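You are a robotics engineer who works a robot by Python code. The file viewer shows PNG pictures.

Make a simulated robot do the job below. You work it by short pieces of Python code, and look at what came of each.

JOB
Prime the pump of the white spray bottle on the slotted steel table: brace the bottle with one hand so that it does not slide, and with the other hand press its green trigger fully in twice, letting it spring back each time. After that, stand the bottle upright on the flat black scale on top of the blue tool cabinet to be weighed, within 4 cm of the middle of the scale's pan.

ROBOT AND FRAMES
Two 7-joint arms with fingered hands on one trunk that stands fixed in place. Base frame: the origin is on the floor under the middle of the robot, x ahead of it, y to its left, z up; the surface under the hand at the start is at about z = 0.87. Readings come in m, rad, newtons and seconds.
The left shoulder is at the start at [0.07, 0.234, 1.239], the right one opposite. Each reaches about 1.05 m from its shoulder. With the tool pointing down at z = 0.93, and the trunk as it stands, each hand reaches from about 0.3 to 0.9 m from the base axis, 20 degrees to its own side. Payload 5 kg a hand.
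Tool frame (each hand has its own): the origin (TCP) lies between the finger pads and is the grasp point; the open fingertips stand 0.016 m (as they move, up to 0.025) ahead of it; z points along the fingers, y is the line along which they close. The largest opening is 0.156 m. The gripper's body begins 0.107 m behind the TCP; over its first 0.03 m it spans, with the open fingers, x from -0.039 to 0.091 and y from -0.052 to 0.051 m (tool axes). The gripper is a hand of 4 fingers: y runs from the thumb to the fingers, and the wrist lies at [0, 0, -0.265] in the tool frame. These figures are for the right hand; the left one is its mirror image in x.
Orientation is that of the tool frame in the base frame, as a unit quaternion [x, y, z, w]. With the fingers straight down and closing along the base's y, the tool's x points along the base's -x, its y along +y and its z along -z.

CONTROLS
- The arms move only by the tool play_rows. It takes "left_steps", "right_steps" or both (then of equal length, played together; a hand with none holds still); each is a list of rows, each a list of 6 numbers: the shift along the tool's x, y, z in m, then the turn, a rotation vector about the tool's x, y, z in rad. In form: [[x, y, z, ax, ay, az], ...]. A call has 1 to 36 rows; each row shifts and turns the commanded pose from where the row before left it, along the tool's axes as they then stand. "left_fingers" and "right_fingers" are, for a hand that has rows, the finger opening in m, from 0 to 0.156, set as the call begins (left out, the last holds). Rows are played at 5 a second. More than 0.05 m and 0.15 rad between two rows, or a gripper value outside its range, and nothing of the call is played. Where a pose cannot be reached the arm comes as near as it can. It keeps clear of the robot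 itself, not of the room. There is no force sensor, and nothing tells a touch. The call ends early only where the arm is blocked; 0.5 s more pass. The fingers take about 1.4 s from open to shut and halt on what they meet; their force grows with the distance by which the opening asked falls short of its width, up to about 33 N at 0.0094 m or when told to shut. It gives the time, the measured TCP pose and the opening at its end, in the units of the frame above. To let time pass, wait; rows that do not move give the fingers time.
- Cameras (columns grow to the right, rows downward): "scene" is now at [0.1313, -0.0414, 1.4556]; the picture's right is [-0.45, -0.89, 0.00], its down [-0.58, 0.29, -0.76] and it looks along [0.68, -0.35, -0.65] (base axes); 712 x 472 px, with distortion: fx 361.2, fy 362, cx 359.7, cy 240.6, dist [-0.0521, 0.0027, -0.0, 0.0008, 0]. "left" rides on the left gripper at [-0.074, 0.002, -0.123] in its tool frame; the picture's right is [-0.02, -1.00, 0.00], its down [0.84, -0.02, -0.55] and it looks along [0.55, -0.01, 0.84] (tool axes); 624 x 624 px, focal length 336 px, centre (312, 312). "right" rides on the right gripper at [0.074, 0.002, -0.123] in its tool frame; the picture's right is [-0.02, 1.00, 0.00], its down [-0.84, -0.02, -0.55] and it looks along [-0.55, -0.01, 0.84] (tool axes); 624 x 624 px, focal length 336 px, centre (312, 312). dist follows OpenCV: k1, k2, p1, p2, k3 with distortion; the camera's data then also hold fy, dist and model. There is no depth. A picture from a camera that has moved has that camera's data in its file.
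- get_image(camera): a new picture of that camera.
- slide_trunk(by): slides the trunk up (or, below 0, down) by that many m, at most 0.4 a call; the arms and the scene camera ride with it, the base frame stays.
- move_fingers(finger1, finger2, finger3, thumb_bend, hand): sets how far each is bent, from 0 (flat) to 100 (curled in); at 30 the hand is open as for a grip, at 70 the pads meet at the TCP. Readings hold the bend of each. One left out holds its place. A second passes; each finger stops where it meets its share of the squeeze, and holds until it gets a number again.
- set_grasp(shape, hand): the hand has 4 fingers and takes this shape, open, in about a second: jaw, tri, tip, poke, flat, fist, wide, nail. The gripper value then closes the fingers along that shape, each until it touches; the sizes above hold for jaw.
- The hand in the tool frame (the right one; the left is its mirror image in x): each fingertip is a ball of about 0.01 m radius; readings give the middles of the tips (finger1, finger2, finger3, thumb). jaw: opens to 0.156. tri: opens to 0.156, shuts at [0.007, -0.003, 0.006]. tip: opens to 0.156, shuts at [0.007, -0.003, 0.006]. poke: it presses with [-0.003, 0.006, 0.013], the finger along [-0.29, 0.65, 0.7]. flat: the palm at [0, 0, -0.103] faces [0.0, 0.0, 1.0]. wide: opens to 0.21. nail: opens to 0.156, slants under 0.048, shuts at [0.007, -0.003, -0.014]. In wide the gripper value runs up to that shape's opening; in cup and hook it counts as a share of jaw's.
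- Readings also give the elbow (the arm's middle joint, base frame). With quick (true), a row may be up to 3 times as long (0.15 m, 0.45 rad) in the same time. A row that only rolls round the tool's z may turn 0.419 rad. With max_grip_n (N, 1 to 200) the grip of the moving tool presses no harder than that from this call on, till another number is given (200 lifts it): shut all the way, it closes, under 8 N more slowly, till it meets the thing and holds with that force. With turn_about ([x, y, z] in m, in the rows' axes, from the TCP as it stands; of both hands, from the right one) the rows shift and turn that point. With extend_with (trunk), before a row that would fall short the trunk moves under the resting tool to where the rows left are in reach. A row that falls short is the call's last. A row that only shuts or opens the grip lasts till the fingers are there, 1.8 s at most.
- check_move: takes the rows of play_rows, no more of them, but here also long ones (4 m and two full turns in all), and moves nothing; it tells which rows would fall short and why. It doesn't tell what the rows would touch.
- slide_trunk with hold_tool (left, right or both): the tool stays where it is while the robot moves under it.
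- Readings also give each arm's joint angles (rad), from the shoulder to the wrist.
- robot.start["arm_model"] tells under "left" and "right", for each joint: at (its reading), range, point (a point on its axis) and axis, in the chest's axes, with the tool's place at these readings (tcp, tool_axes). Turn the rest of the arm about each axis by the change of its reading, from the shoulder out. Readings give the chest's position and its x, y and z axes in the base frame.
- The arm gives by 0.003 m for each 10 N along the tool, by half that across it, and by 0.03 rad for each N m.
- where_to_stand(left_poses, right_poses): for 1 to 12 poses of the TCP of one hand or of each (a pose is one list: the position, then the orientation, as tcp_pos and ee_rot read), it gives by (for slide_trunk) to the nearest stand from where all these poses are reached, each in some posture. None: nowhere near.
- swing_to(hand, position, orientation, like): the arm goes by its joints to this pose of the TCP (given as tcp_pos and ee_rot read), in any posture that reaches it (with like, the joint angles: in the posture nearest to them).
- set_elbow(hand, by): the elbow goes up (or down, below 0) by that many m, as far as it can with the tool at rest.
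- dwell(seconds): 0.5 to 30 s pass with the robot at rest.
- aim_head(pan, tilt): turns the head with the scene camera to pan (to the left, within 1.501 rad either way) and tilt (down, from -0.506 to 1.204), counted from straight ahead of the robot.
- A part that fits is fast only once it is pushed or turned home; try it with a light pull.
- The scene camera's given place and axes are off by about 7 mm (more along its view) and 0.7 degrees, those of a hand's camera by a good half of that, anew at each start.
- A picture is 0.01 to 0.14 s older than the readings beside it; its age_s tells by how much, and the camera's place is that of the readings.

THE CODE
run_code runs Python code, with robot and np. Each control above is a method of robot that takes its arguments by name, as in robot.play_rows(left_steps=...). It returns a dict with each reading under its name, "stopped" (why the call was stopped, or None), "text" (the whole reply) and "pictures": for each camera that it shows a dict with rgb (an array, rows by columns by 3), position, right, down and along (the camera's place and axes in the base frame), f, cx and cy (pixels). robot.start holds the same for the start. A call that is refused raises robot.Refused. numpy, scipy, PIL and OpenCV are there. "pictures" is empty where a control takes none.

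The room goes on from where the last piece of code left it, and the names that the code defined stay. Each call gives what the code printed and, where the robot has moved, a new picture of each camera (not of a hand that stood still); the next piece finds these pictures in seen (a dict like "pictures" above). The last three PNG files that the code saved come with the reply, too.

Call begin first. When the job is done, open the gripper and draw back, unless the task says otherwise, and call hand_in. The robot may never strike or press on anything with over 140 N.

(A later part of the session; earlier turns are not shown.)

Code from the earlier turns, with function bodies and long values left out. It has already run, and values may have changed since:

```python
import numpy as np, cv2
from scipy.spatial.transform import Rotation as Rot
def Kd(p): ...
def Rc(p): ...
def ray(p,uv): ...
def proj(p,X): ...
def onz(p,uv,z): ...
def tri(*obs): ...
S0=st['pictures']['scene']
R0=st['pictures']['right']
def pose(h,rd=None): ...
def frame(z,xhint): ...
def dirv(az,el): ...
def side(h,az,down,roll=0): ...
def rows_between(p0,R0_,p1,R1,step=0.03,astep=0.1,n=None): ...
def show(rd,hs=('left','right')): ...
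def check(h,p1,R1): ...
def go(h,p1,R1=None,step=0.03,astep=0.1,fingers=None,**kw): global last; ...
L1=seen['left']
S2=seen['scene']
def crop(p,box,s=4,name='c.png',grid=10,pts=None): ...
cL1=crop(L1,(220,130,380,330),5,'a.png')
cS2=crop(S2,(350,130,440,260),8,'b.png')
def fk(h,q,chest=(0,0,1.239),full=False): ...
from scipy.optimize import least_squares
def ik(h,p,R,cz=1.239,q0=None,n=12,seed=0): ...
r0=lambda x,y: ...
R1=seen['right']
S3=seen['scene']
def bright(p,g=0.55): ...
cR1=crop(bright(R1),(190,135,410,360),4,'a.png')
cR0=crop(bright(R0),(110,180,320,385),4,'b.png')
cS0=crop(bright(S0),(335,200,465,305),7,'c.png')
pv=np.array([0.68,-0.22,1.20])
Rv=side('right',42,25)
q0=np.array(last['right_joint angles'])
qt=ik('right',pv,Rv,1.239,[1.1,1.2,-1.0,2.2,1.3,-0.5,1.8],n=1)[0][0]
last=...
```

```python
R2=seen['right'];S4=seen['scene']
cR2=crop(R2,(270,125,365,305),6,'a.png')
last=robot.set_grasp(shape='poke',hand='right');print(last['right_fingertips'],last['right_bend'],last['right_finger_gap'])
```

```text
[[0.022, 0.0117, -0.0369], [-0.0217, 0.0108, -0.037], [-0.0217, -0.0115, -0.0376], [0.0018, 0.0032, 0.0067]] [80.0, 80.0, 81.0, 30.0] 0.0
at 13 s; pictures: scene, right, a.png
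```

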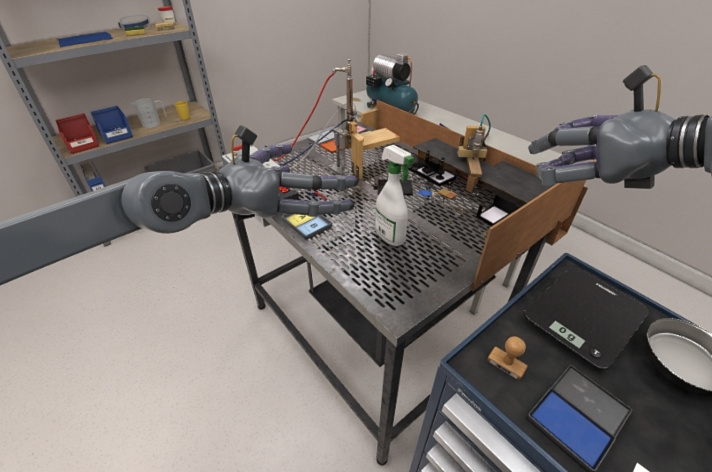

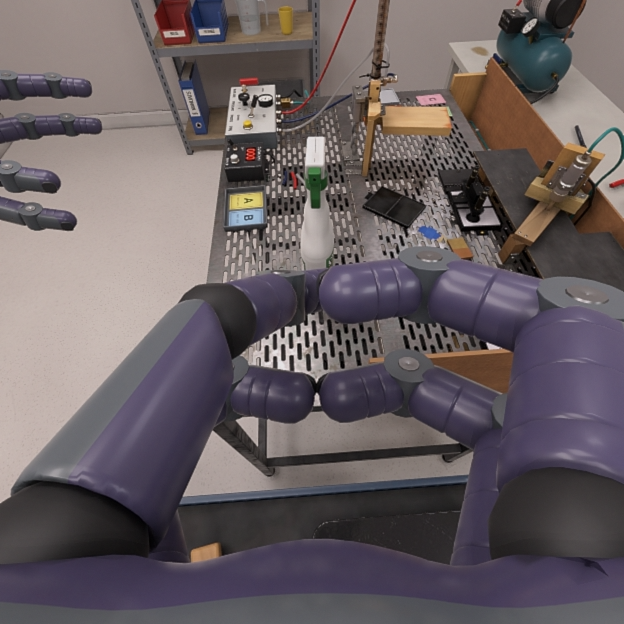

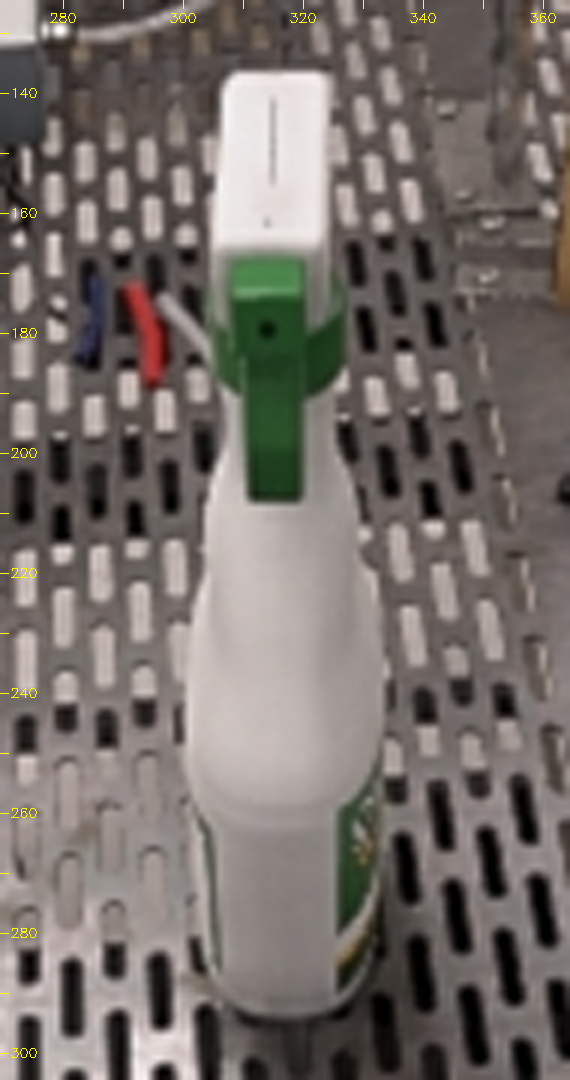

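```python
T=tri((L1,cL1(512,394)),(R2,cR2(275,501)),(R0,r0(408,598)));print('trig tip',T)
N=tri((L1,cL1(603,150)),(R2,cR2(268,329)),(R0,r0(450,755)));print('nozzle',N)
Hb=tri((L1,cL1(240,62)),(R2,cR2(274,72)));print('head top back',Hb)
Hf=tri((L1,cL1(540,78)),(R2,cR2(268,245)));print('head top front',Hf)
C=tri((L1,cL1(346,300)),(R2,cR2(276,335)));print('collar',C)
d=Hb[0]-Hf[0];print('az',np.degrees(np.arctan2(d[1],d[0])));d=Hb[0]-N[0];print('az',np.degrees(np.arctan2(d[1],d[0])))
def onplane(p,uv,P0,nrm):
    o,v=ray(p,uv);return o+v*((P0-o)@nrm)/(v@nrm)
AZ=43.;u=dirv(AZ,0);w=dirv(AZ+90,0)
B=C[0].copy();B[2]=0
for nm,xy in dict(trigtip=(512,394),trigknee=(543,305),trigtop=(525,215),trigback=(478,228),nozz=(605,150),nozzbot=(598,185),tail=(163,245),collarF=(415,300),collarB=(278,300),neckF=(404,400),neckB=(294,400),shF=(480,555),shB=(232,555),bodyF=(541,710),bodyB=(179,680),lowF=(528,925),lowB=(205,885)).items():
    X=onplane(L1,cL1(*xy),B,w);print(nm,round((X-B)@u,4),round(X[2],4))
for xy in[(186,700),(386,700),(205,935),(372,935),(248,480),(303,480),(205,335),(347,335)]:
    X=onplane(R2,cR2(*xy),B-u*(0.045 if xy[1]==480 else 0),u);print(xy,round((X-B)@w,4),round(X[2],4))
for nm,uv in dict(ABnear=(268,228),ABnearL=(224,232),tc=(191,415)).items():
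    X=onz(R2,uv,0.805);print(nm,X,(X-B)@u,(X-B)@w)
```

```text
trig tip (array([ 0.8999, -0.0238,  0.9997]), [0.0012, 0.0033, 0.0026])
nozzle (array([ 0.8868, -0.0355,  1.0593]), [0.0025, 0.0032, 0.0015])
head top back (array([0.949 , 0.0154, 1.0671]), [0.0039, 0.0039])
head top front (array([ 0.8983, -0.0279,  1.0705]), [0.0044, 0.0044])
collar (array([0.9321, 0.0008, 1.0153]), [0.0036, 0.0036])
az 40.45084018212357
az 39.306812459588535
trigtip -0.0393 0.9985
trigknee -0.0455 1.0226
trigtop -0.0401 1.0437
trigback -0.0295 1.0396
nozz -0.0569 1.0599
nozzbot -0.056 1.0521
tail 0.0459 1.0276
collarF -0.015 1.0204
collarB 0.0185 1.0167
neckF -0.0123 0.9936
neckB 0.016 0.9901
shF -0.033 0.9497
shB 0.036 0.9398
bodyF -0.0525 0.8981
bodyB 0.0561 0.8918
lowF -0.0538 0.8042
lowB 0.0564 0.8017
(186, 700) 0.0292 0.8892
(386, 700) -0.0291 0.8861
(205, 935) 0.0288 0.7771
(372, 935) -0.0278 0.7737
(248, 480) 0.009 1.0061
(303, 480) -0.0037 1.0055
(205, 335) 0.018 1.0118
(347, 335) -0.016 1.0103
ABnear [0.9524 0.1603 0.805 ] 0.12360014282828068 0.10276175614971592
ABnearL [0.883  0.2244 0.805 ] 0.11655860684308687 0.19705946621911755
tc [ 0.594  -0.0356  0.805 ] -0.27213827114554084 0.20399092127431662
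at 13 s; pictures: none, as the robot has not moved
```

```python
AZ=42.;u=dirv(AZ,0);w=dirv(AZ+90,0);zz=np.array([0,0,1.])
B=np.array([0.933,0.002,0])
RL=side('left',AZ-90,18,180);pL=B+zz*0.89
RR=side('right',AZ,12);pR=B-u*0.03+zz*1.03
for cz in(1.15,1.10,1.05,1.0):
    print(cz)
    for q,m,e in ik('left',pL,RL,cz,[1.1,1.0,-1.2,1.2,-1.3,0.2,1.2],n=4):print('  L',q,round(m,2),e)
    for q,m,e in ik('right',pR,RR,cz,[1.27,0.8,-1.25,1.67,1.25,-.3,1.7],n=1):print('  R',q,round(m,2),e)
```

```text
1.15
  L [ 1.0615  0.4006 -1.1678  0.8383 -0.8246  0.4604  0.2424] 0.8 [0.3689 0.3429 0.9979]
  L [ 1.2167  0.4641 -1.5479  0.922  -0.2761  0.3407 -0.0076] 0.87 [0.3785 0.3616 1.0368]
  R [ 1.0478  0.5781 -1.0034  1.4976  1.0795 -0.4152  1.6025] 0.98 [ 0.3467 -0.4023  1.0108]
1.1
  L [ 1.199   0.4737 -1.3503  0.9234 -0.707   0.4176  0.3198] 0.88 [0.3773 0.3654 0.9879]
  L [ 1.045   0.3883 -0.9599  0.8763 -1.1704  0.5558  0.4696] 0.79 [0.3693 0.3418 0.9481]
  R [ 1.1388  0.5965 -1.0293  1.5138  1.1041 -0.4598  1.6552] 1.0 [ 0.3553 -0.4076  0.9871]
1.05
  L [ 1.2331  0.4842 -1.265   0.9436 -0.9127  0.4781  0.5096] 0.89 [0.3802 0.3695 0.9516]
  R [ 1.2124  0.5924 -1.0178  1.513   1.1381 -0.5247  1.6697] 0.99 [ 0.3635 -0.4065  0.9585]
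1.0
  L [ 1.4017  0.5271 -1.4711  0.9865 -0.7409  0.4467  0.5372] 0.93 [0.3859 0.3822 0.9495]
  L [ 1.2402  0.4665 -1.1126  0.9455 -1.1466  0.5754  0.6736] 0.87 [0.3839 0.3654 0.9077]
  R [ 1.2619  0.5611 -0.9609  1.4936  1.1618 -0.6142  1.6556] 0.96 [ 0.3726 -0.3977  0.9232]
at 13 s; pictures: none, as the robot has not moved
```

```python
last=robot.slide_trunk(by=-0.10,hold_tool='both');show(last)
rows=[[0,0,0,0,0,-np.pi/12]]*12
print(robot.check_move(left_steps=rows)['text'])
last=robot.play_rows(left_steps=rows);show(last)
```

```text
t 15.1 stopped None
left [0.6988 0.1498 1.1196] x [-0.205  0.157 -0.966] z [ 0.76  -0.597 -0.259] gap 0.156 bend [30.0, 30.0, 30.0, 30.0] 
   q [1.278, 1.361, -1.182, 1.976, -1.421, 0.38, -1.738] elbow [0.1713, 0.5706, 1.1262]
right [ 0.6796 -0.2196  1.2007] x [0.313 0.282 0.907] z [ 0.674  0.607 -0.421] gap 0.0 bend [80.0, 81.0, 81.0, 30.0] 
   q [0.981, 1.342, -0.52, 2.15, 1.679, -0.901, 1.621] elbow [0.1654, -0.5719, 1.1179]
every row is in reach
left fingertips at the last pose, as now bent (base frame): [[0.645, 0.079, 1.097], [0.654, 0.072, 1.139], [0.763, 0.211, 1.139], [0.754, 0.218, 1.096]]
t 18.4 stopped None
left [0.6994 0.148  1.1211] x [ 0.204 -0.156  0.966] z [ 0.76  -0.597 -0.257] gap 0.156 bend [30.0, 30.0, 30.0, 30.0] 
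   q [1.368, 1.365, -1.281, 1.97, -1.395, 0.368, 1.391] elbow [0.1727, 0.5714, 1.1369]
right [ 0.6795 -0.2199  1.2007] x [0.313 0.282 0.907] z [ 0.674  0.607 -0.421] gap 0.0 bend [80.0, 81.0, 81.0, 30.0] 
   q [0.988, 1.344, -0.529, 2.15, 1.681, -0.899, 1.62] elbow [0.1654, -0.5719, 1.1179]
at 18 s; pictures: scene, left
```

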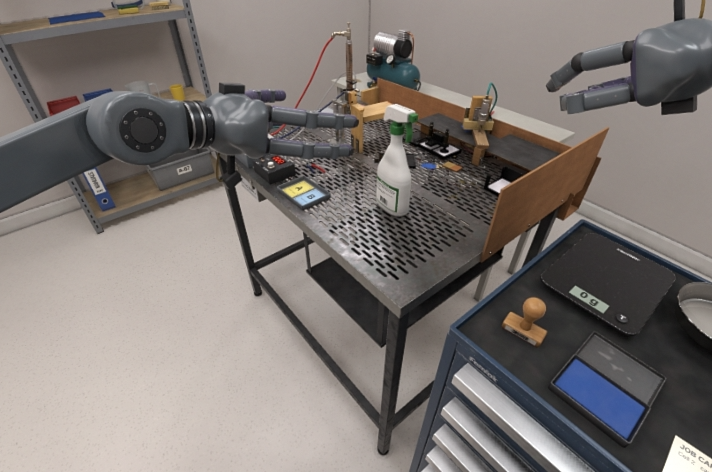

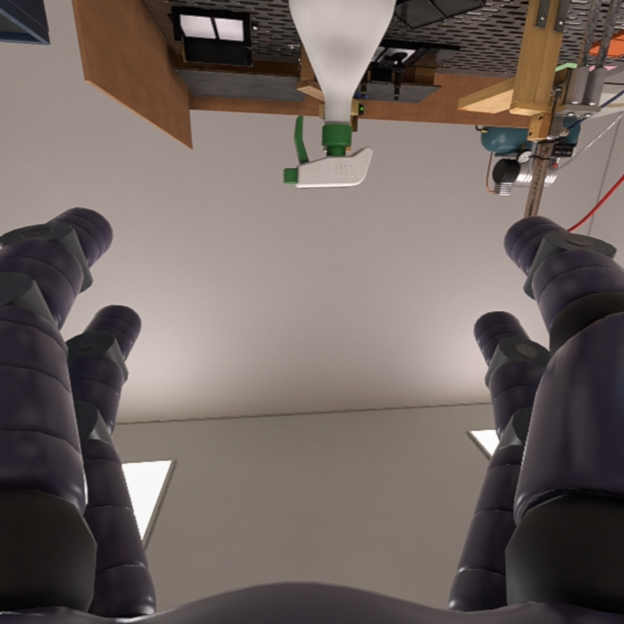

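```python
L2=seen['left'];S5=seen['scene']
zL=RL.as_matrix()[:,2]
pp=pL-zL*0.14
print(pp,check('left',pp,RL))
go('left',pp,RL)
```

```text
[0.8439 0.1009 0.9333] every row is in reach
left fingertips at the last pose, as now bent (base frame): [[0.778, 0.044, 0.908], [0.787, 0.034, 0.95], [0.917, 0.152, 0.95], [0.908, 0.162, 0.908]]
t 20.7 stopped None
left [0.8427 0.1034 0.9321] x [ 0.21  -0.235  0.949] z [ 0.638 -0.702 -0.316] gap 0.156 bend [30.0, 30.0, 30.0, 30.0] 
   q [0.97, 0.831, -1.114, 1.339, -0.934, 0.45, 0.468] elbow [0.2924, 0.474, 1.0122]
at 21 s; pictures: scene, left
```

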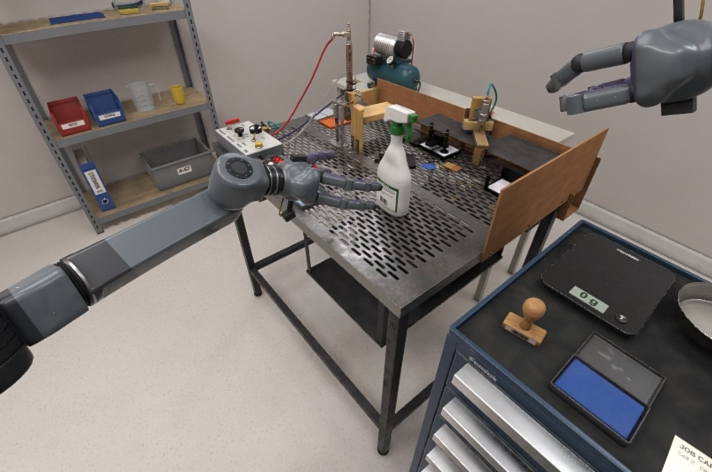

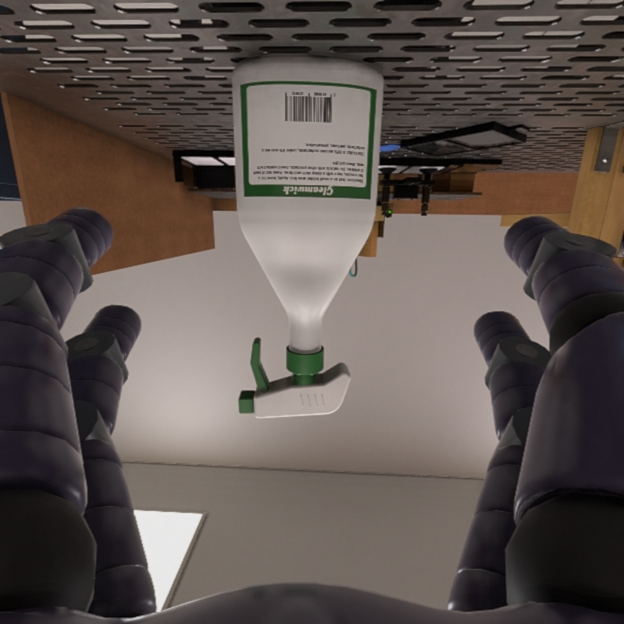

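```python
L3=seen['left'];S6=seen['scene']
cL3=crop(L3,(225,300,365,430),7,'a.png')
cL2=crop(L2,(270,90,390,200),7,'b.png')
cL3b=crop(L3,(215,45,405,250),5,'c.png')
```

```text
at 21 s; pictures: a.png, b.png, c.png
```

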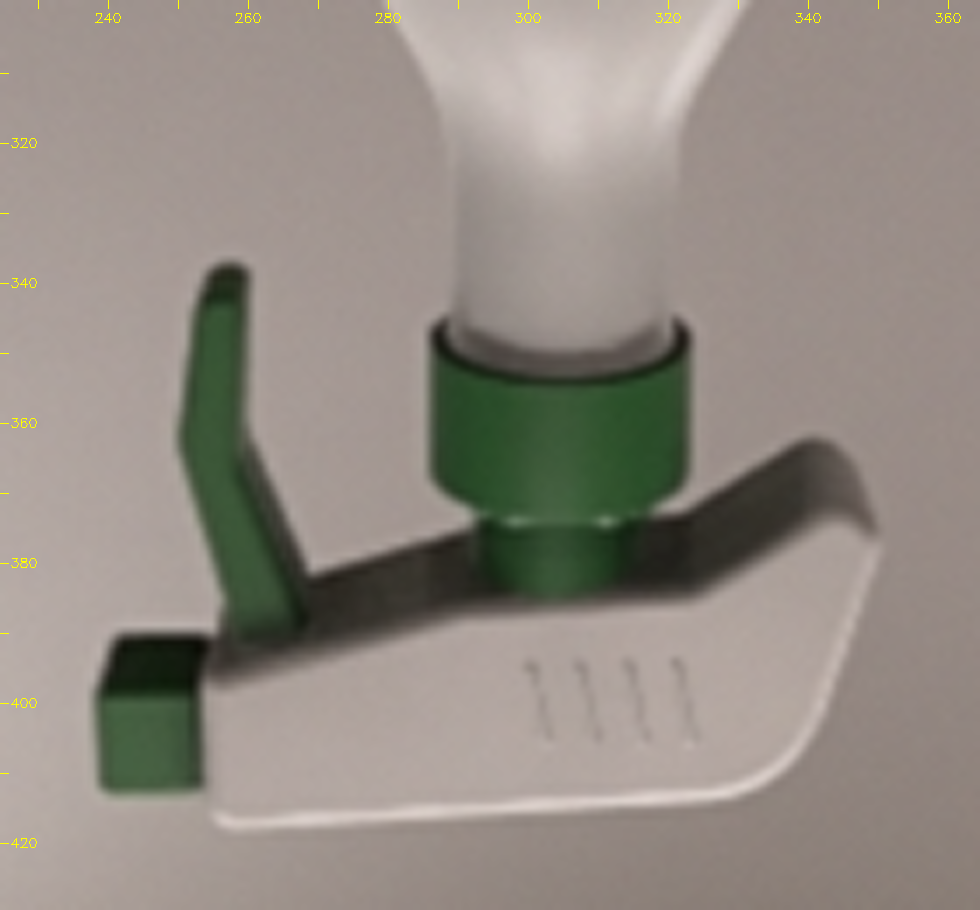

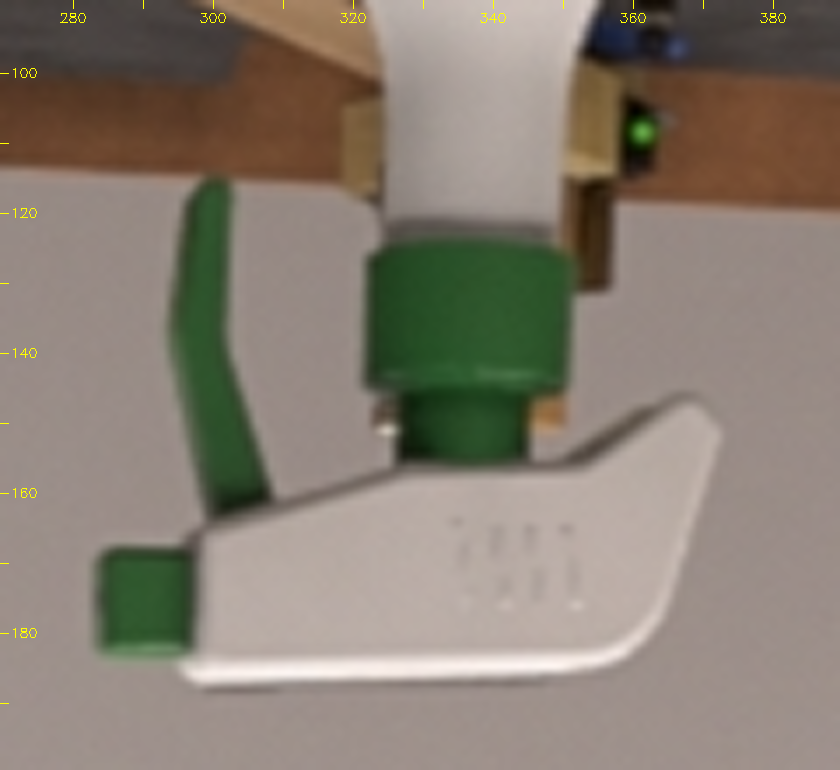

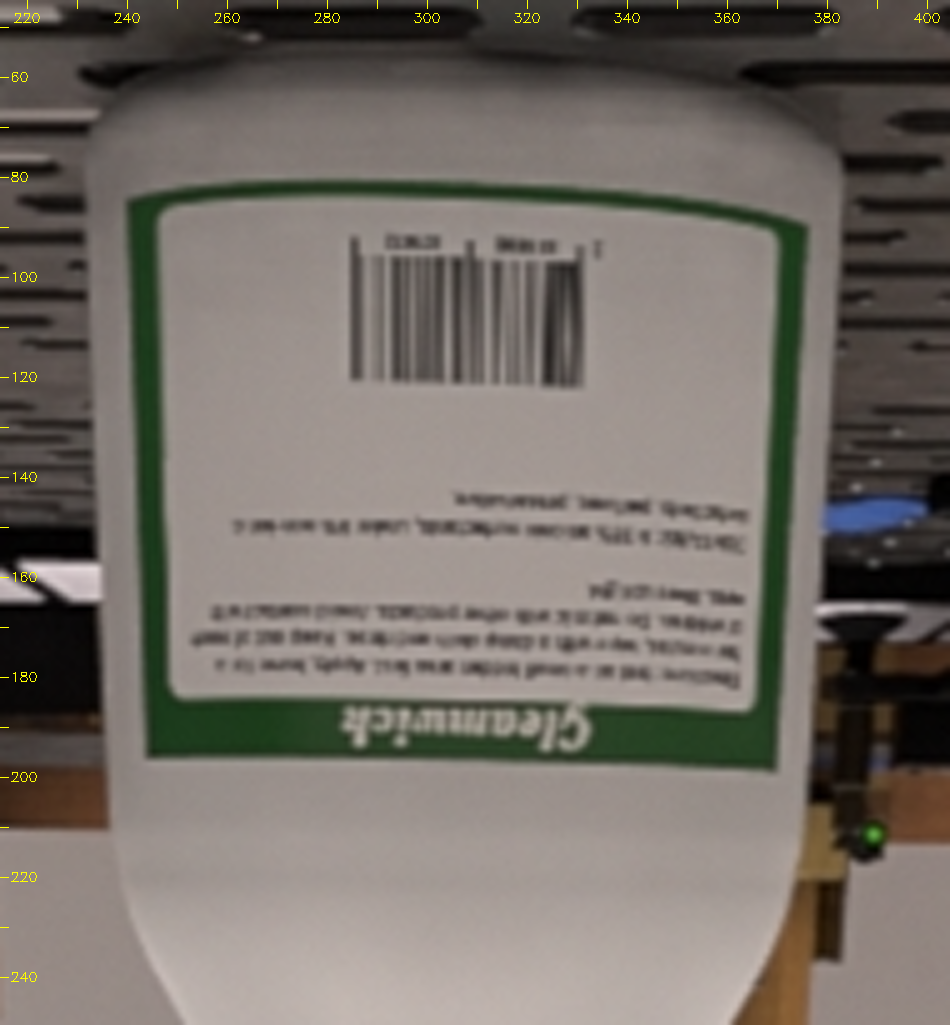

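```python
cS5=crop(bright(S5),(530,210,690,345),6,'a.png')
cS3=crop(bright(S3),(510,240,670,375),6,'b.png')
cL1b=crop(L1,(420,85,510,240),6,'c.png')
```

```text
at 21 s; pictures: a.png, b.png, c.png
```

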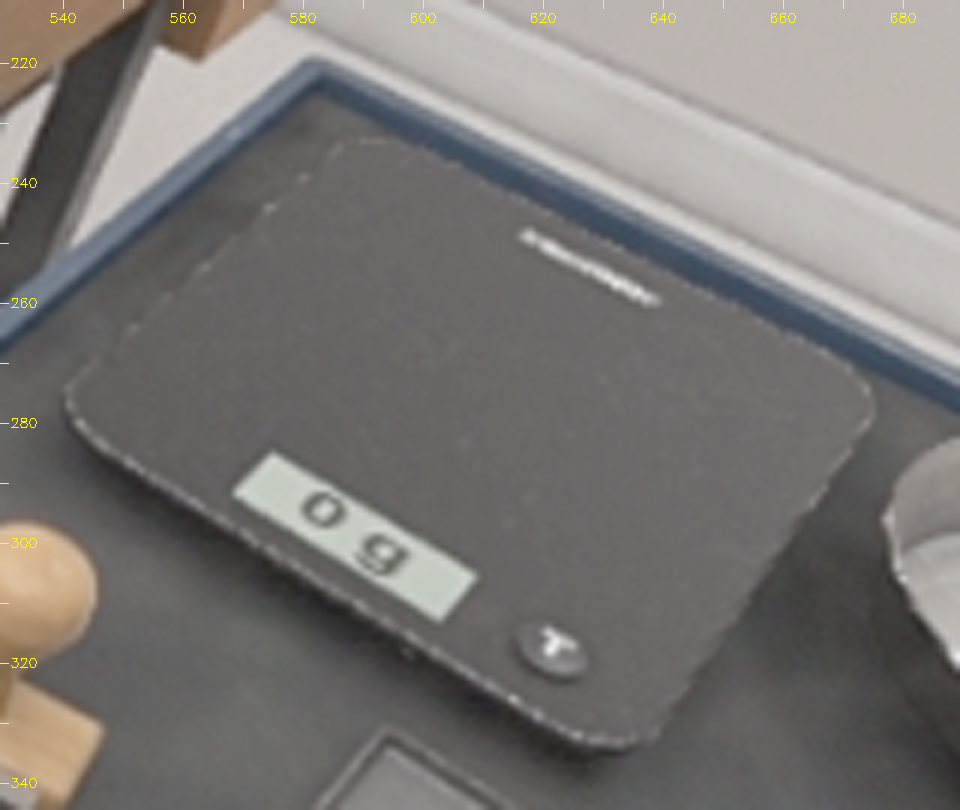

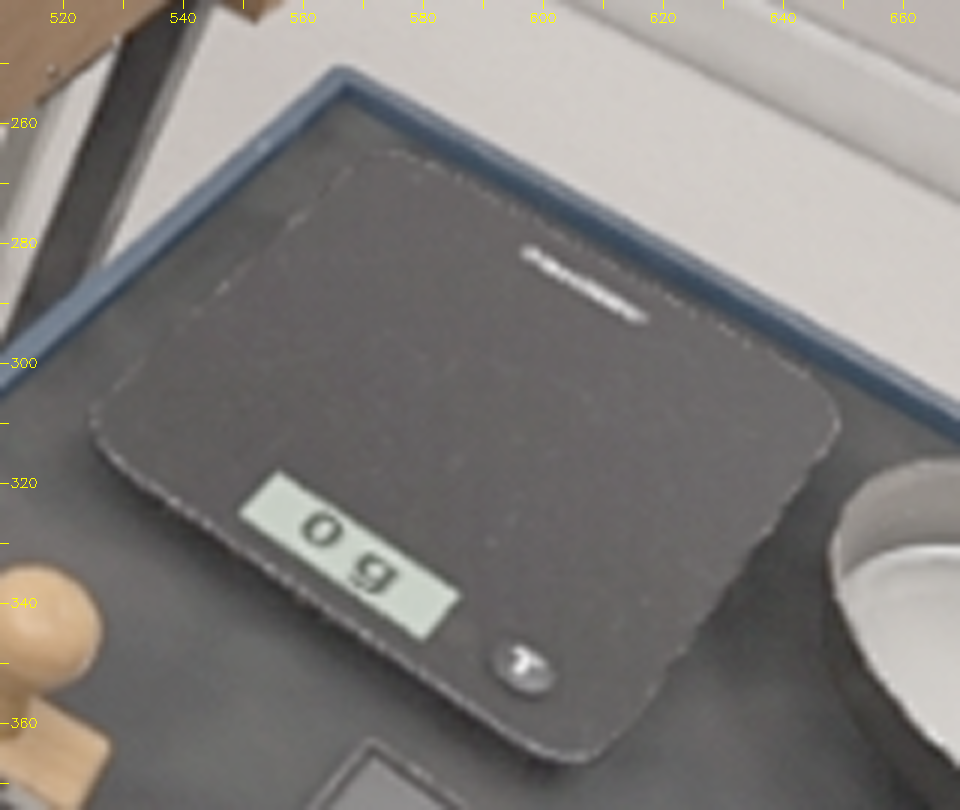

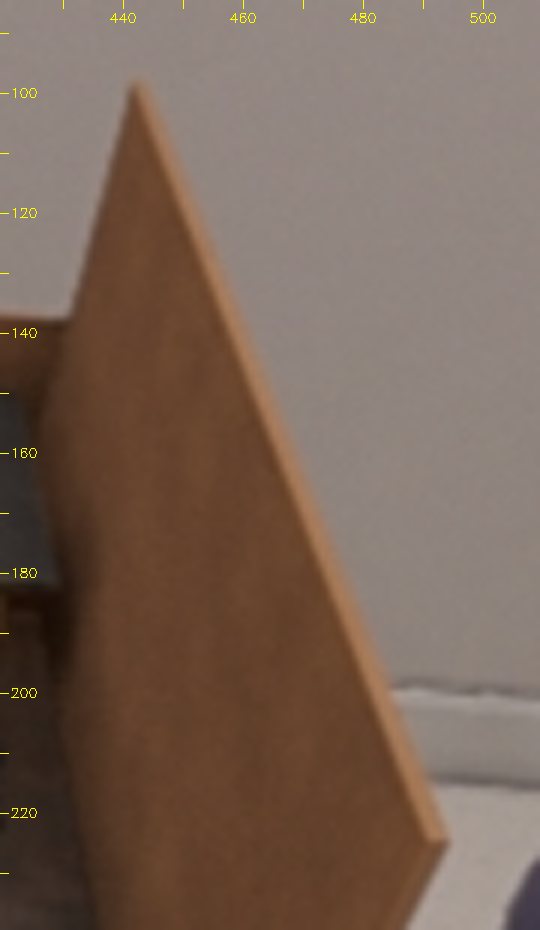

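```python
V=dict(S0=S0,S2=S2,S3=S3,S5=S5,R0=R0,R1=R1,R2=R2,L1=L1,L2=L2,L3=L3)
OB={
'trig':dict(L1=cL1(510,395),L2=cL2(214,178),L3=cL3(226,280),R2=cR2(275,501),R0=r0(408,598),S2=cS2(440,393)),
'nozz':dict(L1=cL1(603,150),L2=cL2(98,600),L3=cL3(106,712),R2=cR2(268,329),R0=r0(450,755),S2=cS2(493,236)),
'labTF':dict(L1=cL1(492,786),L3=cL3b(146,757),R0=r0(335,297),S2=cS2(368,722)),
'labBF':dict(L1=cL1(487,941),L3=cL3b(127,203),R0=r0(283,177),S2=cS2(357,885)),
'labTB':dict(L1=cL1(196,735),L3=cL3b(776,770)),
'collar':dict(L1=cL1(346,300),L2=cL2(469,315),L3=cL3(560,405),R2=cR2(276,335),S2=cS2(357,283)),
'bnear':dict(L1=cL1b(437,843),R0=(344,392),R1=(430,369),L2=(86,79),R2=(371,359)),
'bfar':dict(L1=cL1b(138,83),L2=(192,149),R0=(171,514),R1=(221,512),S3=(595,159),S5=(609,128)),
'd1':dict(R1=cR1(562,202),R0=cR0(513,186),S0=cS0(483,593),S5=cS5(444,623),S3=cS3(426,641)),
'd2':dict(R1=cR1(508,261),R0=cR0(471,238),S0=cS0(500,533),S5=cS5(479,575),S3=cS3(462,596)),
'd3':dict(R1=cR1(639,387),R0=cR0(611,349),S0=cS0(303,488),S5=cS5(272,451),S3=cS3(278,471)),
'd4':dict(R1=cR1(693,334),R0=cR0(655,301),S0=cS0(283,544),S5=cS5(231,492),S3=cS3(238,512)),
'logo':dict(R1=cR1(268,642),R0=cR0(295,576),S0=cS0(512,195),S5=cS5(590,268),S3=cS3(584,286)),
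'cab':dict(R1=cR1(402,866),R0=cR0(458,774),S0=cS0(245,74),S5=cS5(317,66),S3=cS3(343,73)),
}
def corr(p,e):
    q=dict(p);R=Rc(p);U,_,Vt=np.linalg.svd(R);R=U@Vt
    q['position']=np.array(p['position'])+R.T@e[:3]
    R2_=Rot.from_rotvec(e[3:]).as_matrix()@R
    q['right'],q['down'],q['along']=R2_;return q
def BA():
    names=list(OB);X0=np.array([tri(*[(V[k],uv) for k,uv in OB[n].items()])[0] for n in names])
    ci={'S':0,'R':1,'L':2};sig=np.array([[.005,.005,.008]+[.009]*3,[.003]*3+[.005]*3,[.003]*3+[.005]*3])
    def f(x):
        E=x[:18].reshape(3,6);X=x[18:].reshape(-1,3);res=[(E/sig).ravel()]
        VV={k:corr(p,E[ci[k[0]]]) for k,p in V.items()}
        for i,n in enumerate(names):
            for k,uv in OB[n].items():res.append((proj(VV[k],X[i])[0]-uv)/(1.2 if n[0]=='b' or n=='collar' else 0.7))
        ii=[names.index(n) for n in('d1','d2','d3','d4','logo')]
        res.append((X[ii,2]-X[ii,2].mean())/.0005)
        return np.concatenate(res)
    s=least_squares(f,np.r_[np.zeros(18),X0.ravel()],loss='soft_l1',x_scale=.01)
    cov=np.linalg.inv(s.jac.T@s.jac);sd=np.sqrt(np.diag(cov))[18:].reshape(-1,3)
    E=s.x[:18].reshape(3,6);X=dict(zip(names,s.x[18:].reshape(-1,3)))
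    print(E,'rms',np.sqrt(np.mean(s.fun[18:]**2)))
    for i,n in enumerate(names):print(n,X[n],sd[i])
    return E,X
E,XP=BA()
def cal(p,c):return corr(p,E[{'S':0,'R':1,'L':2}[c]])
for a,b in(('collar','nozz'),('collar','trig'),('labTB','labTF')):
    d=XP[a]-XP[b];print(np.degrees(np.arctan2(d[1],d[0])),np.linalg.norm(d[:2]))
```

```text
[[ 0.0002  0.0167  0.0082 -0.0012 -0.0029  0.0027]
 [ 0.0022  0.0011  0.0005 -0.0055  0.0064 -0.0041]
 [ 0.0005 -0.002   0.0091  0.0071  0.0015 -0.0058]] rms 0.7448905392266697
trig [ 0.9007 -0.0239  0.997 ] [0.0008 0.0007 0.0005]
nozz [ 0.8886 -0.0357  1.0556] [0.0009 0.0007 0.0005]
labTF [ 0.8853 -0.0114  0.8848] [0.001  0.0011 0.0008]
labBF [ 0.8853 -0.0116  0.8177] [0.0011 0.0011 0.0009]
labTB [0.9531 0.0448 0.8849] [0.0017 0.0013 0.0008]
collar [0.9318 0.0013 1.0135] [0.0012 0.0011 0.0008]
bnear [ 0.7776 -0.2153  0.9639] [0.0011 0.0012 0.0014]
bfar [ 1.1431 -0.5827  0.9631] [0.005  0.0038 0.0024]
d1 [ 0.5429 -0.3563  0.8815] [0.0011 0.0009 0.002 ]
d2 [ 0.5608 -0.3737  0.8815] [0.0011 0.0009 0.002 ]
d3 [ 0.6044 -0.33    0.8816] [0.0012 0.0009 0.002 ]
d4 [ 0.5866 -0.3124  0.8815] [0.0012 0.0009 0.002 ]
logo [ 0.7    -0.4683  0.8815] [0.0017 0.0012 0.002 ]
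cab [ 0.8199 -0.4257  0.8708] [0.0031 0.0017 0.0031]
40.59316001053094 0.05698040427675619
39.09361525665897 0.040067774522074426
39.65396545975241 0.08802886047685626
at 21 s; pictures: none, as the robot has not moved
```

```python
AZ=40.;u=dirv(AZ,0);w=dirv(AZ+90,0)
B=np.array([0.932,0.0013,0])
L3c=cal(L3,'L')
print('base near edge',onplane(L3c,cL3b(450,52),B+w*0.026,w))
for xy in[(87,300),(838,300),(108,800),(805,800),(130,905),(790,905)]:
    X=onplane(L3c,cL3b(*xy),B,w);print(round((X-B)@u,4),round(X[2],4))
RL=side('left',AZ-90,18,180);zL=RL.as_matrix()[:,2];pL=B+zz*0.883+w*0.003
go('left',pL-zL*0.06,RL,step=0.02)
```

```text
base near edge [0.913  0.0193 0.8021]
-0.053 0.823
0.0533 0.8198
-0.0528 0.8899
0.053 0.8878
-0.0501 0.9051
0.0517 0.9035
t 22.2 stopped None
left [0.8954 0.046  0.9012] x [ 0.197 -0.232  0.953] z [ 0.611 -0.73  -0.305] gap 0.156 bend [30.0, 30.0, 30.0, 30.0] 
   q [0.995, 0.569, -1.098, 1.042, -0.892, 0.508, 0.307] elbow [0.341, 0.3998, 0.9881]
at 22 s; pictures: scene, left
```

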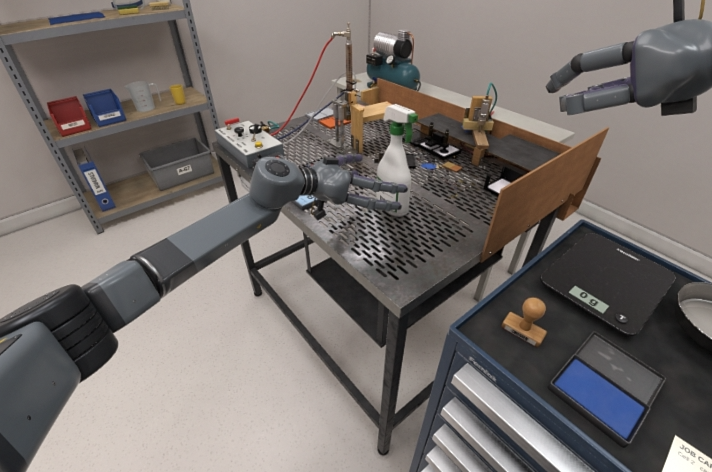

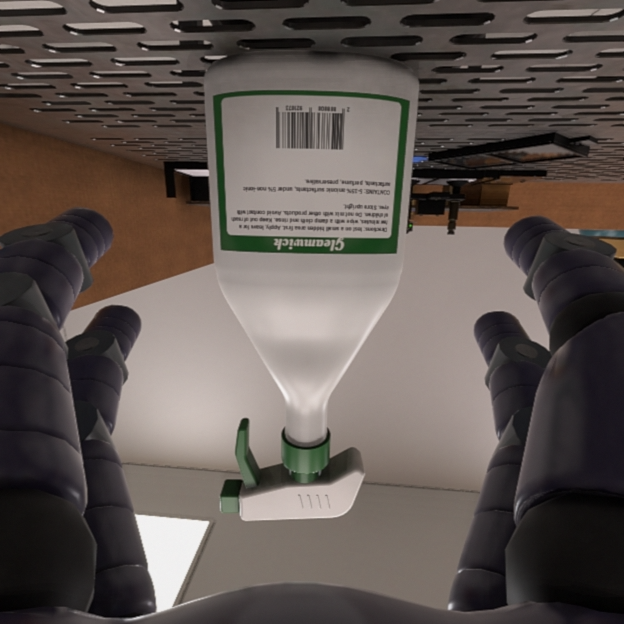

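```python
L4=seen['left']
go('left',pL,RL,step=0.015)
print('err',pose('left')[0]-pL)
```

```text
t 23.5 stopped None
left [0.9287 0.0029 0.881 ] x [ 0.197 -0.233  0.952] z [ 0.612 -0.729 -0.305] gap 0.156 bend [30.0, 30.0, 30.0, 30.0] 
   q [1.03, 0.386, -1.094, 0.819, -0.867, 0.524, 0.211] elbow [0.3645, 0.3397, 0.9844]
err [-0.0014 -0.0007 -0.002 ]
at 23 s; pictures: scene, left
```

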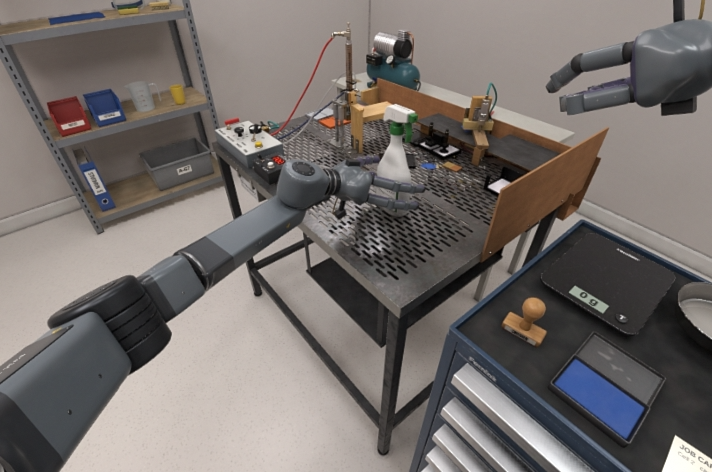

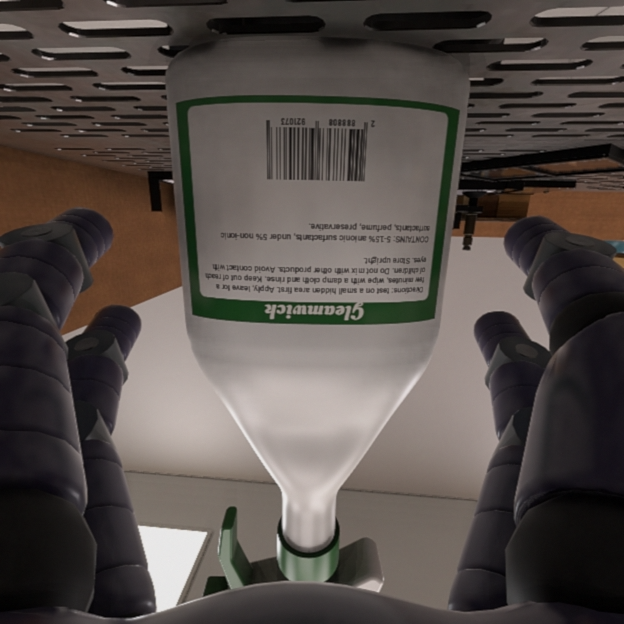

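```python
L5=seen['left']
go('left',pose('left')[0]+u*0.002+zz*0.001,RL)
last=robot.play_rows(left_steps=[[0]*6]*2,left_fingers=0.125,max_grip_n=6)
for i in range(2):
    last=robot.play_rows(left_steps=[[0]*6]*5,left_fingers=0.0,max_grip_n=6);show(last,('left',));print(last['left_fingertips'])
```

```text
t 24.0 stopped None
left [0.9301 0.0038 0.8838] x [ 0.197 -0.24   0.951] z [ 0.612 -0.728 -0.31 ] gap 0.156 bend [30.0, 30.0, 30.0, 30.0] 
   q [1.042, 0.386, -1.103, 0.813, -0.874, 0.527, 0.222] elbow [0.3667, 0.3403, 0.9891]
t 28.5 stopped None
left [0.9303 0.004  0.8843] x [ 0.197 -0.24   0.95 ] z [ 0.609 -0.729 -0.311] gap 0.0978 bend [45.0, 46.0, 45.0, 44.0] 
   q [1.042, 0.386, -1.103, 0.812, -0.874, 0.527, 0.223] elbow [0.3667, 0.3403, 0.9891]
[[-0.0225, 0.0586, 0.0063], [0.0225, 0.0572, 0.0063], [0.0219, -0.0581, 0.0064], [-0.0217, -0.0599, 0.0067]]
t 29.6 stopped None
left [0.9303 0.004  0.8843] x [ 0.197 -0.24   0.95 ] z [ 0.609 -0.729 -0.311] gap 0.0978 bend [45.0, 46.0, 45.0, 44.0] 
   q [1.042, 0.386, -1.103, 0.812, -0.874, 0.527, 0.223] elbow [0.3667, 0.3403, 0.9891]
[[-0.0225, 0.0586, 0.0063], [0.0225, 0.0572, 0.0063], [0.0219, -0.0581, 0.0064], [-0.0217, -0.0599, 0.0067]]
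at 30 s; pictures: scene, left
```

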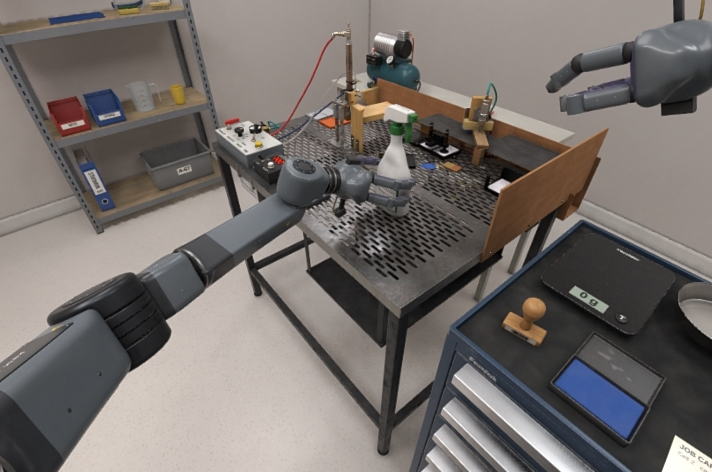

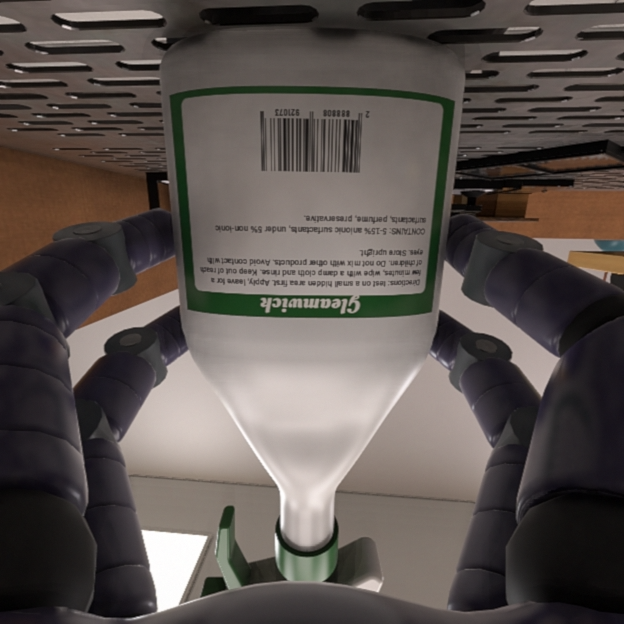

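```python
L6=seen['left']
last=robot.play_rows(left_steps=[[0]*6]*5,left_fingers=0.0,max_grip_n=28);show(last,('left',));print(last['left_fingertips'])
last=robot.set_grasp(shape='jaw',hand='right');print(last['right_fingertips'])
last=robot.move_fingers(finger1=45,finger2=70,finger3=70,thumb_bend=45,hand='right');print(last['right_fingertips'],last['right_bend'])
```

```text
t 30.7 stopped None
left [0.9305 0.0044 0.8842] x [ 0.199 -0.242  0.95 ] z [ 0.612 -0.726 -0.313] gap 0.0944 bend [46.0, 47.0, 46.0, 46.0] 
   q [1.044, 0.386, -1.107, 0.812, -0.874, 0.527, 0.227] elbow [0.3667, 0.3403, 0.9891]
[[-0.0211, 0.0577, 0.0066], [0.0226, 0.0551, 0.006], [0.0221, -0.0569, 0.0059], [-0.0217, -0.0578, 0.006]]
[[0.0222, 0.0816, 0.0071], [-0.0221, 0.0835, 0.0067], [-0.022, -0.0812, 0.0079], [0.0187, -0.0849, 0.0062]]
[[0.0216, 0.0624, 0.0065], [-0.0215, 0.0232, 0.0101], [-0.0208, -0.024, 0.0098], [0.022, -0.0622, 0.0075]] [43.0, 61.0, 61.0, 45.0]
at 33 s; pictures: scene, right, left
```

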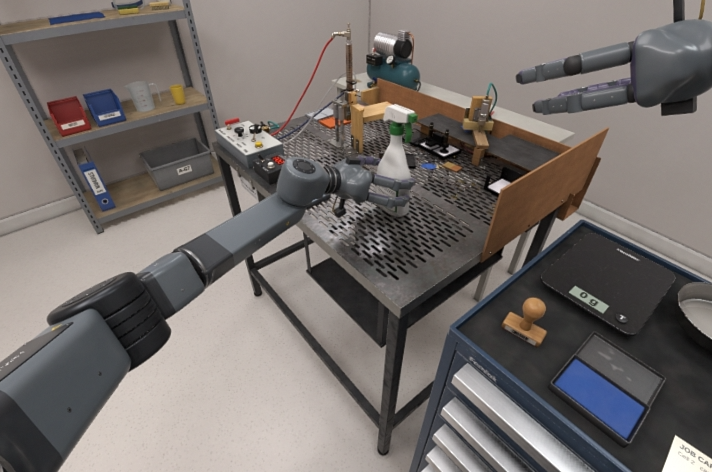

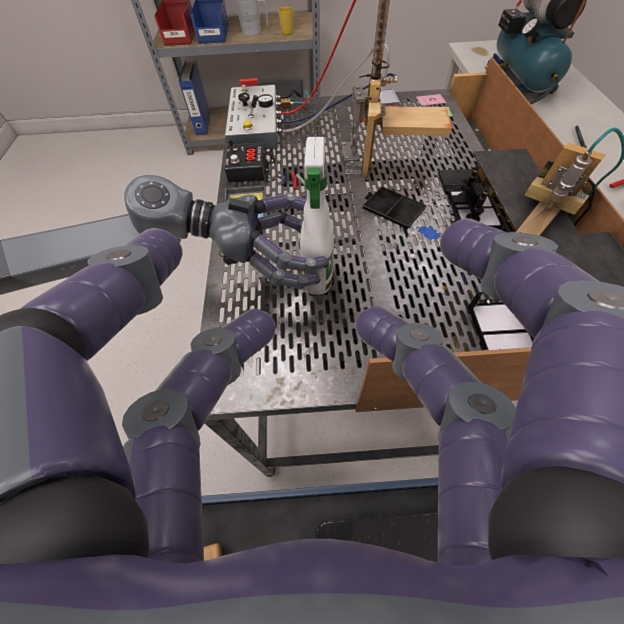

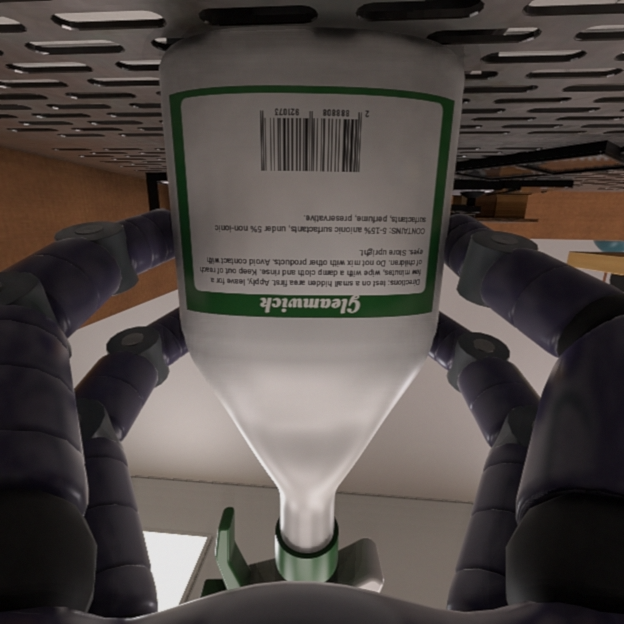

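```python
L7=seen['left'];R3=seen['right']
last=robot.dwell(seconds=1.0);print(last['right_fingertips'],last['right_bend'])
RR=side('right',AZ,12)
def tipc(rd=None):
    rd=rd or last;p,R=pose('right',rd);t=np.array(rd['right_fingertips']);return p+R.apply((t[1]+t[2])/2)
def uwz(X):return np.array([(X-B)@u,(X-B)@w,X[2]])
def tcp_for(uu,ww,z):return B+u*uu+w*ww+zz*z-RR.apply([-0.022,0,0.006])
pp=tcp_for(-0.105,0,1.008)
print(pp,check('right',pp,RR))
go('right',pp,RR)
print(uwz(tipc()),last['right_fingertips'])
```

```text
[[0.0223, 0.0592, 0.0054], [-0.0217, 0.0101, 0.0059], [-0.0223, -0.0101, 0.0068], [0.022, -0.0589, 0.0069]] [45.0, 70.0, 70.0, 45.0]
[ 0.8506 -0.067   1.0308] every row is in reach
right fingertips at the last pose, as now bent (base frame): [[0.897, -0.105, 1.051], [0.859, -0.074, 1.008], [0.847, -0.058, 1.008], [0.821, -0.015, 1.051]]
t 36.3 stopped None
right [ 0.8518 -0.0665  1.0299] x [0.16  0.132 0.978] z [ 0.746  0.633 -0.207] gap 0.102 bend [45.0, 70.0, 70.0, 45.0] 
   q [0.85, 0.728, -0.836, 1.761, 0.946, -0.485, 1.71] elbow [0.2946, -0.4476, 0.979]
[-0.1034 -0.0003  1.0071] [[0.0223, 0.0592, 0.0054], [-0.0217, 0.0101, 0.0059], [-0.0223, -0.0101, 0.0068], [0.022, -0.0589, 0.0069]]
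at 36 s; pictures: scene, right
```

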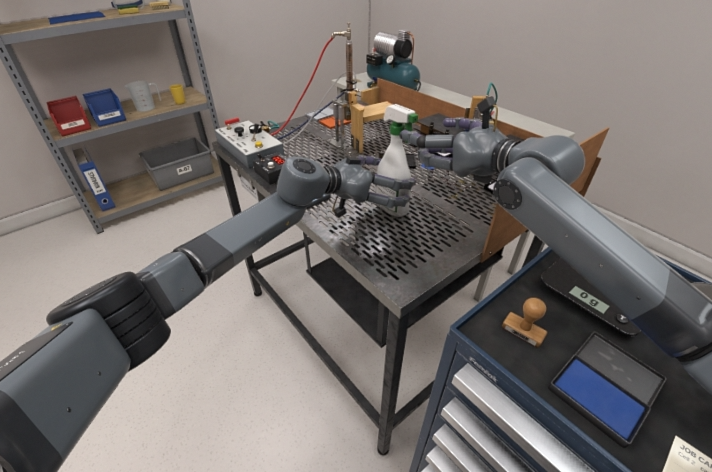

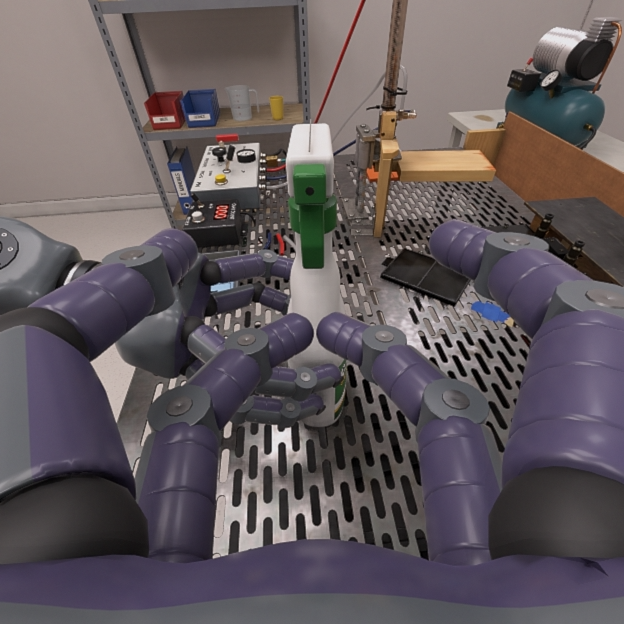

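```python
R4=seen['right']
last=robot.set_elbow(hand='right',by=0.07);show(last,('right',))
go('right',tcp_for(-0.063,0,1.007),RR,step=0.012)
print(uwz(tipc()),last['right_fingertips'])
Lp=robot.get_image(camera='left')['pictures']['left'];Rp=robot.get_image(camera='right')['pictures']['right']
crop(Lp,(130,450,400,624),4,'a.png');crop(Rp,(240,180,390,380),5,'b.png')
```

```text
t 37.6 stopped None
right [ 0.8513 -0.0666  1.0296] x [0.161 0.132 0.978] z [ 0.747  0.631 -0.209] gap 0.102 bend [45.0, 70.0, 70.0, 45.0] 
   q [1.108, 0.864, -1.215, 1.751, 0.833, -0.286, 2.033] elbow [0.3003, -0.4802, 1.0451]
t 38.9 stopped None
right [ 0.8834 -0.0386  1.0315] x [0.152 0.13  0.98 ] z [ 0.752  0.628 -0.2  ] gap 0.102 bend [45.0, 70.0, 70.0, 45.0] 
   q [1.134, 0.742, -1.216, 1.627, 0.827, -0.293, 2.007] elbow [0.3284, -0.4508, 1.04]
[-0.0611  0.0006  1.0087] [[0.0223, 0.0592, 0.0054], [-0.0217, 0.0101, 0.0059], [-0.0223, -0.0101, 0.0068], [0.022, -0.0589, 0.0069]]
at 39 s; pictures: scene, right, a.png, b.png
```

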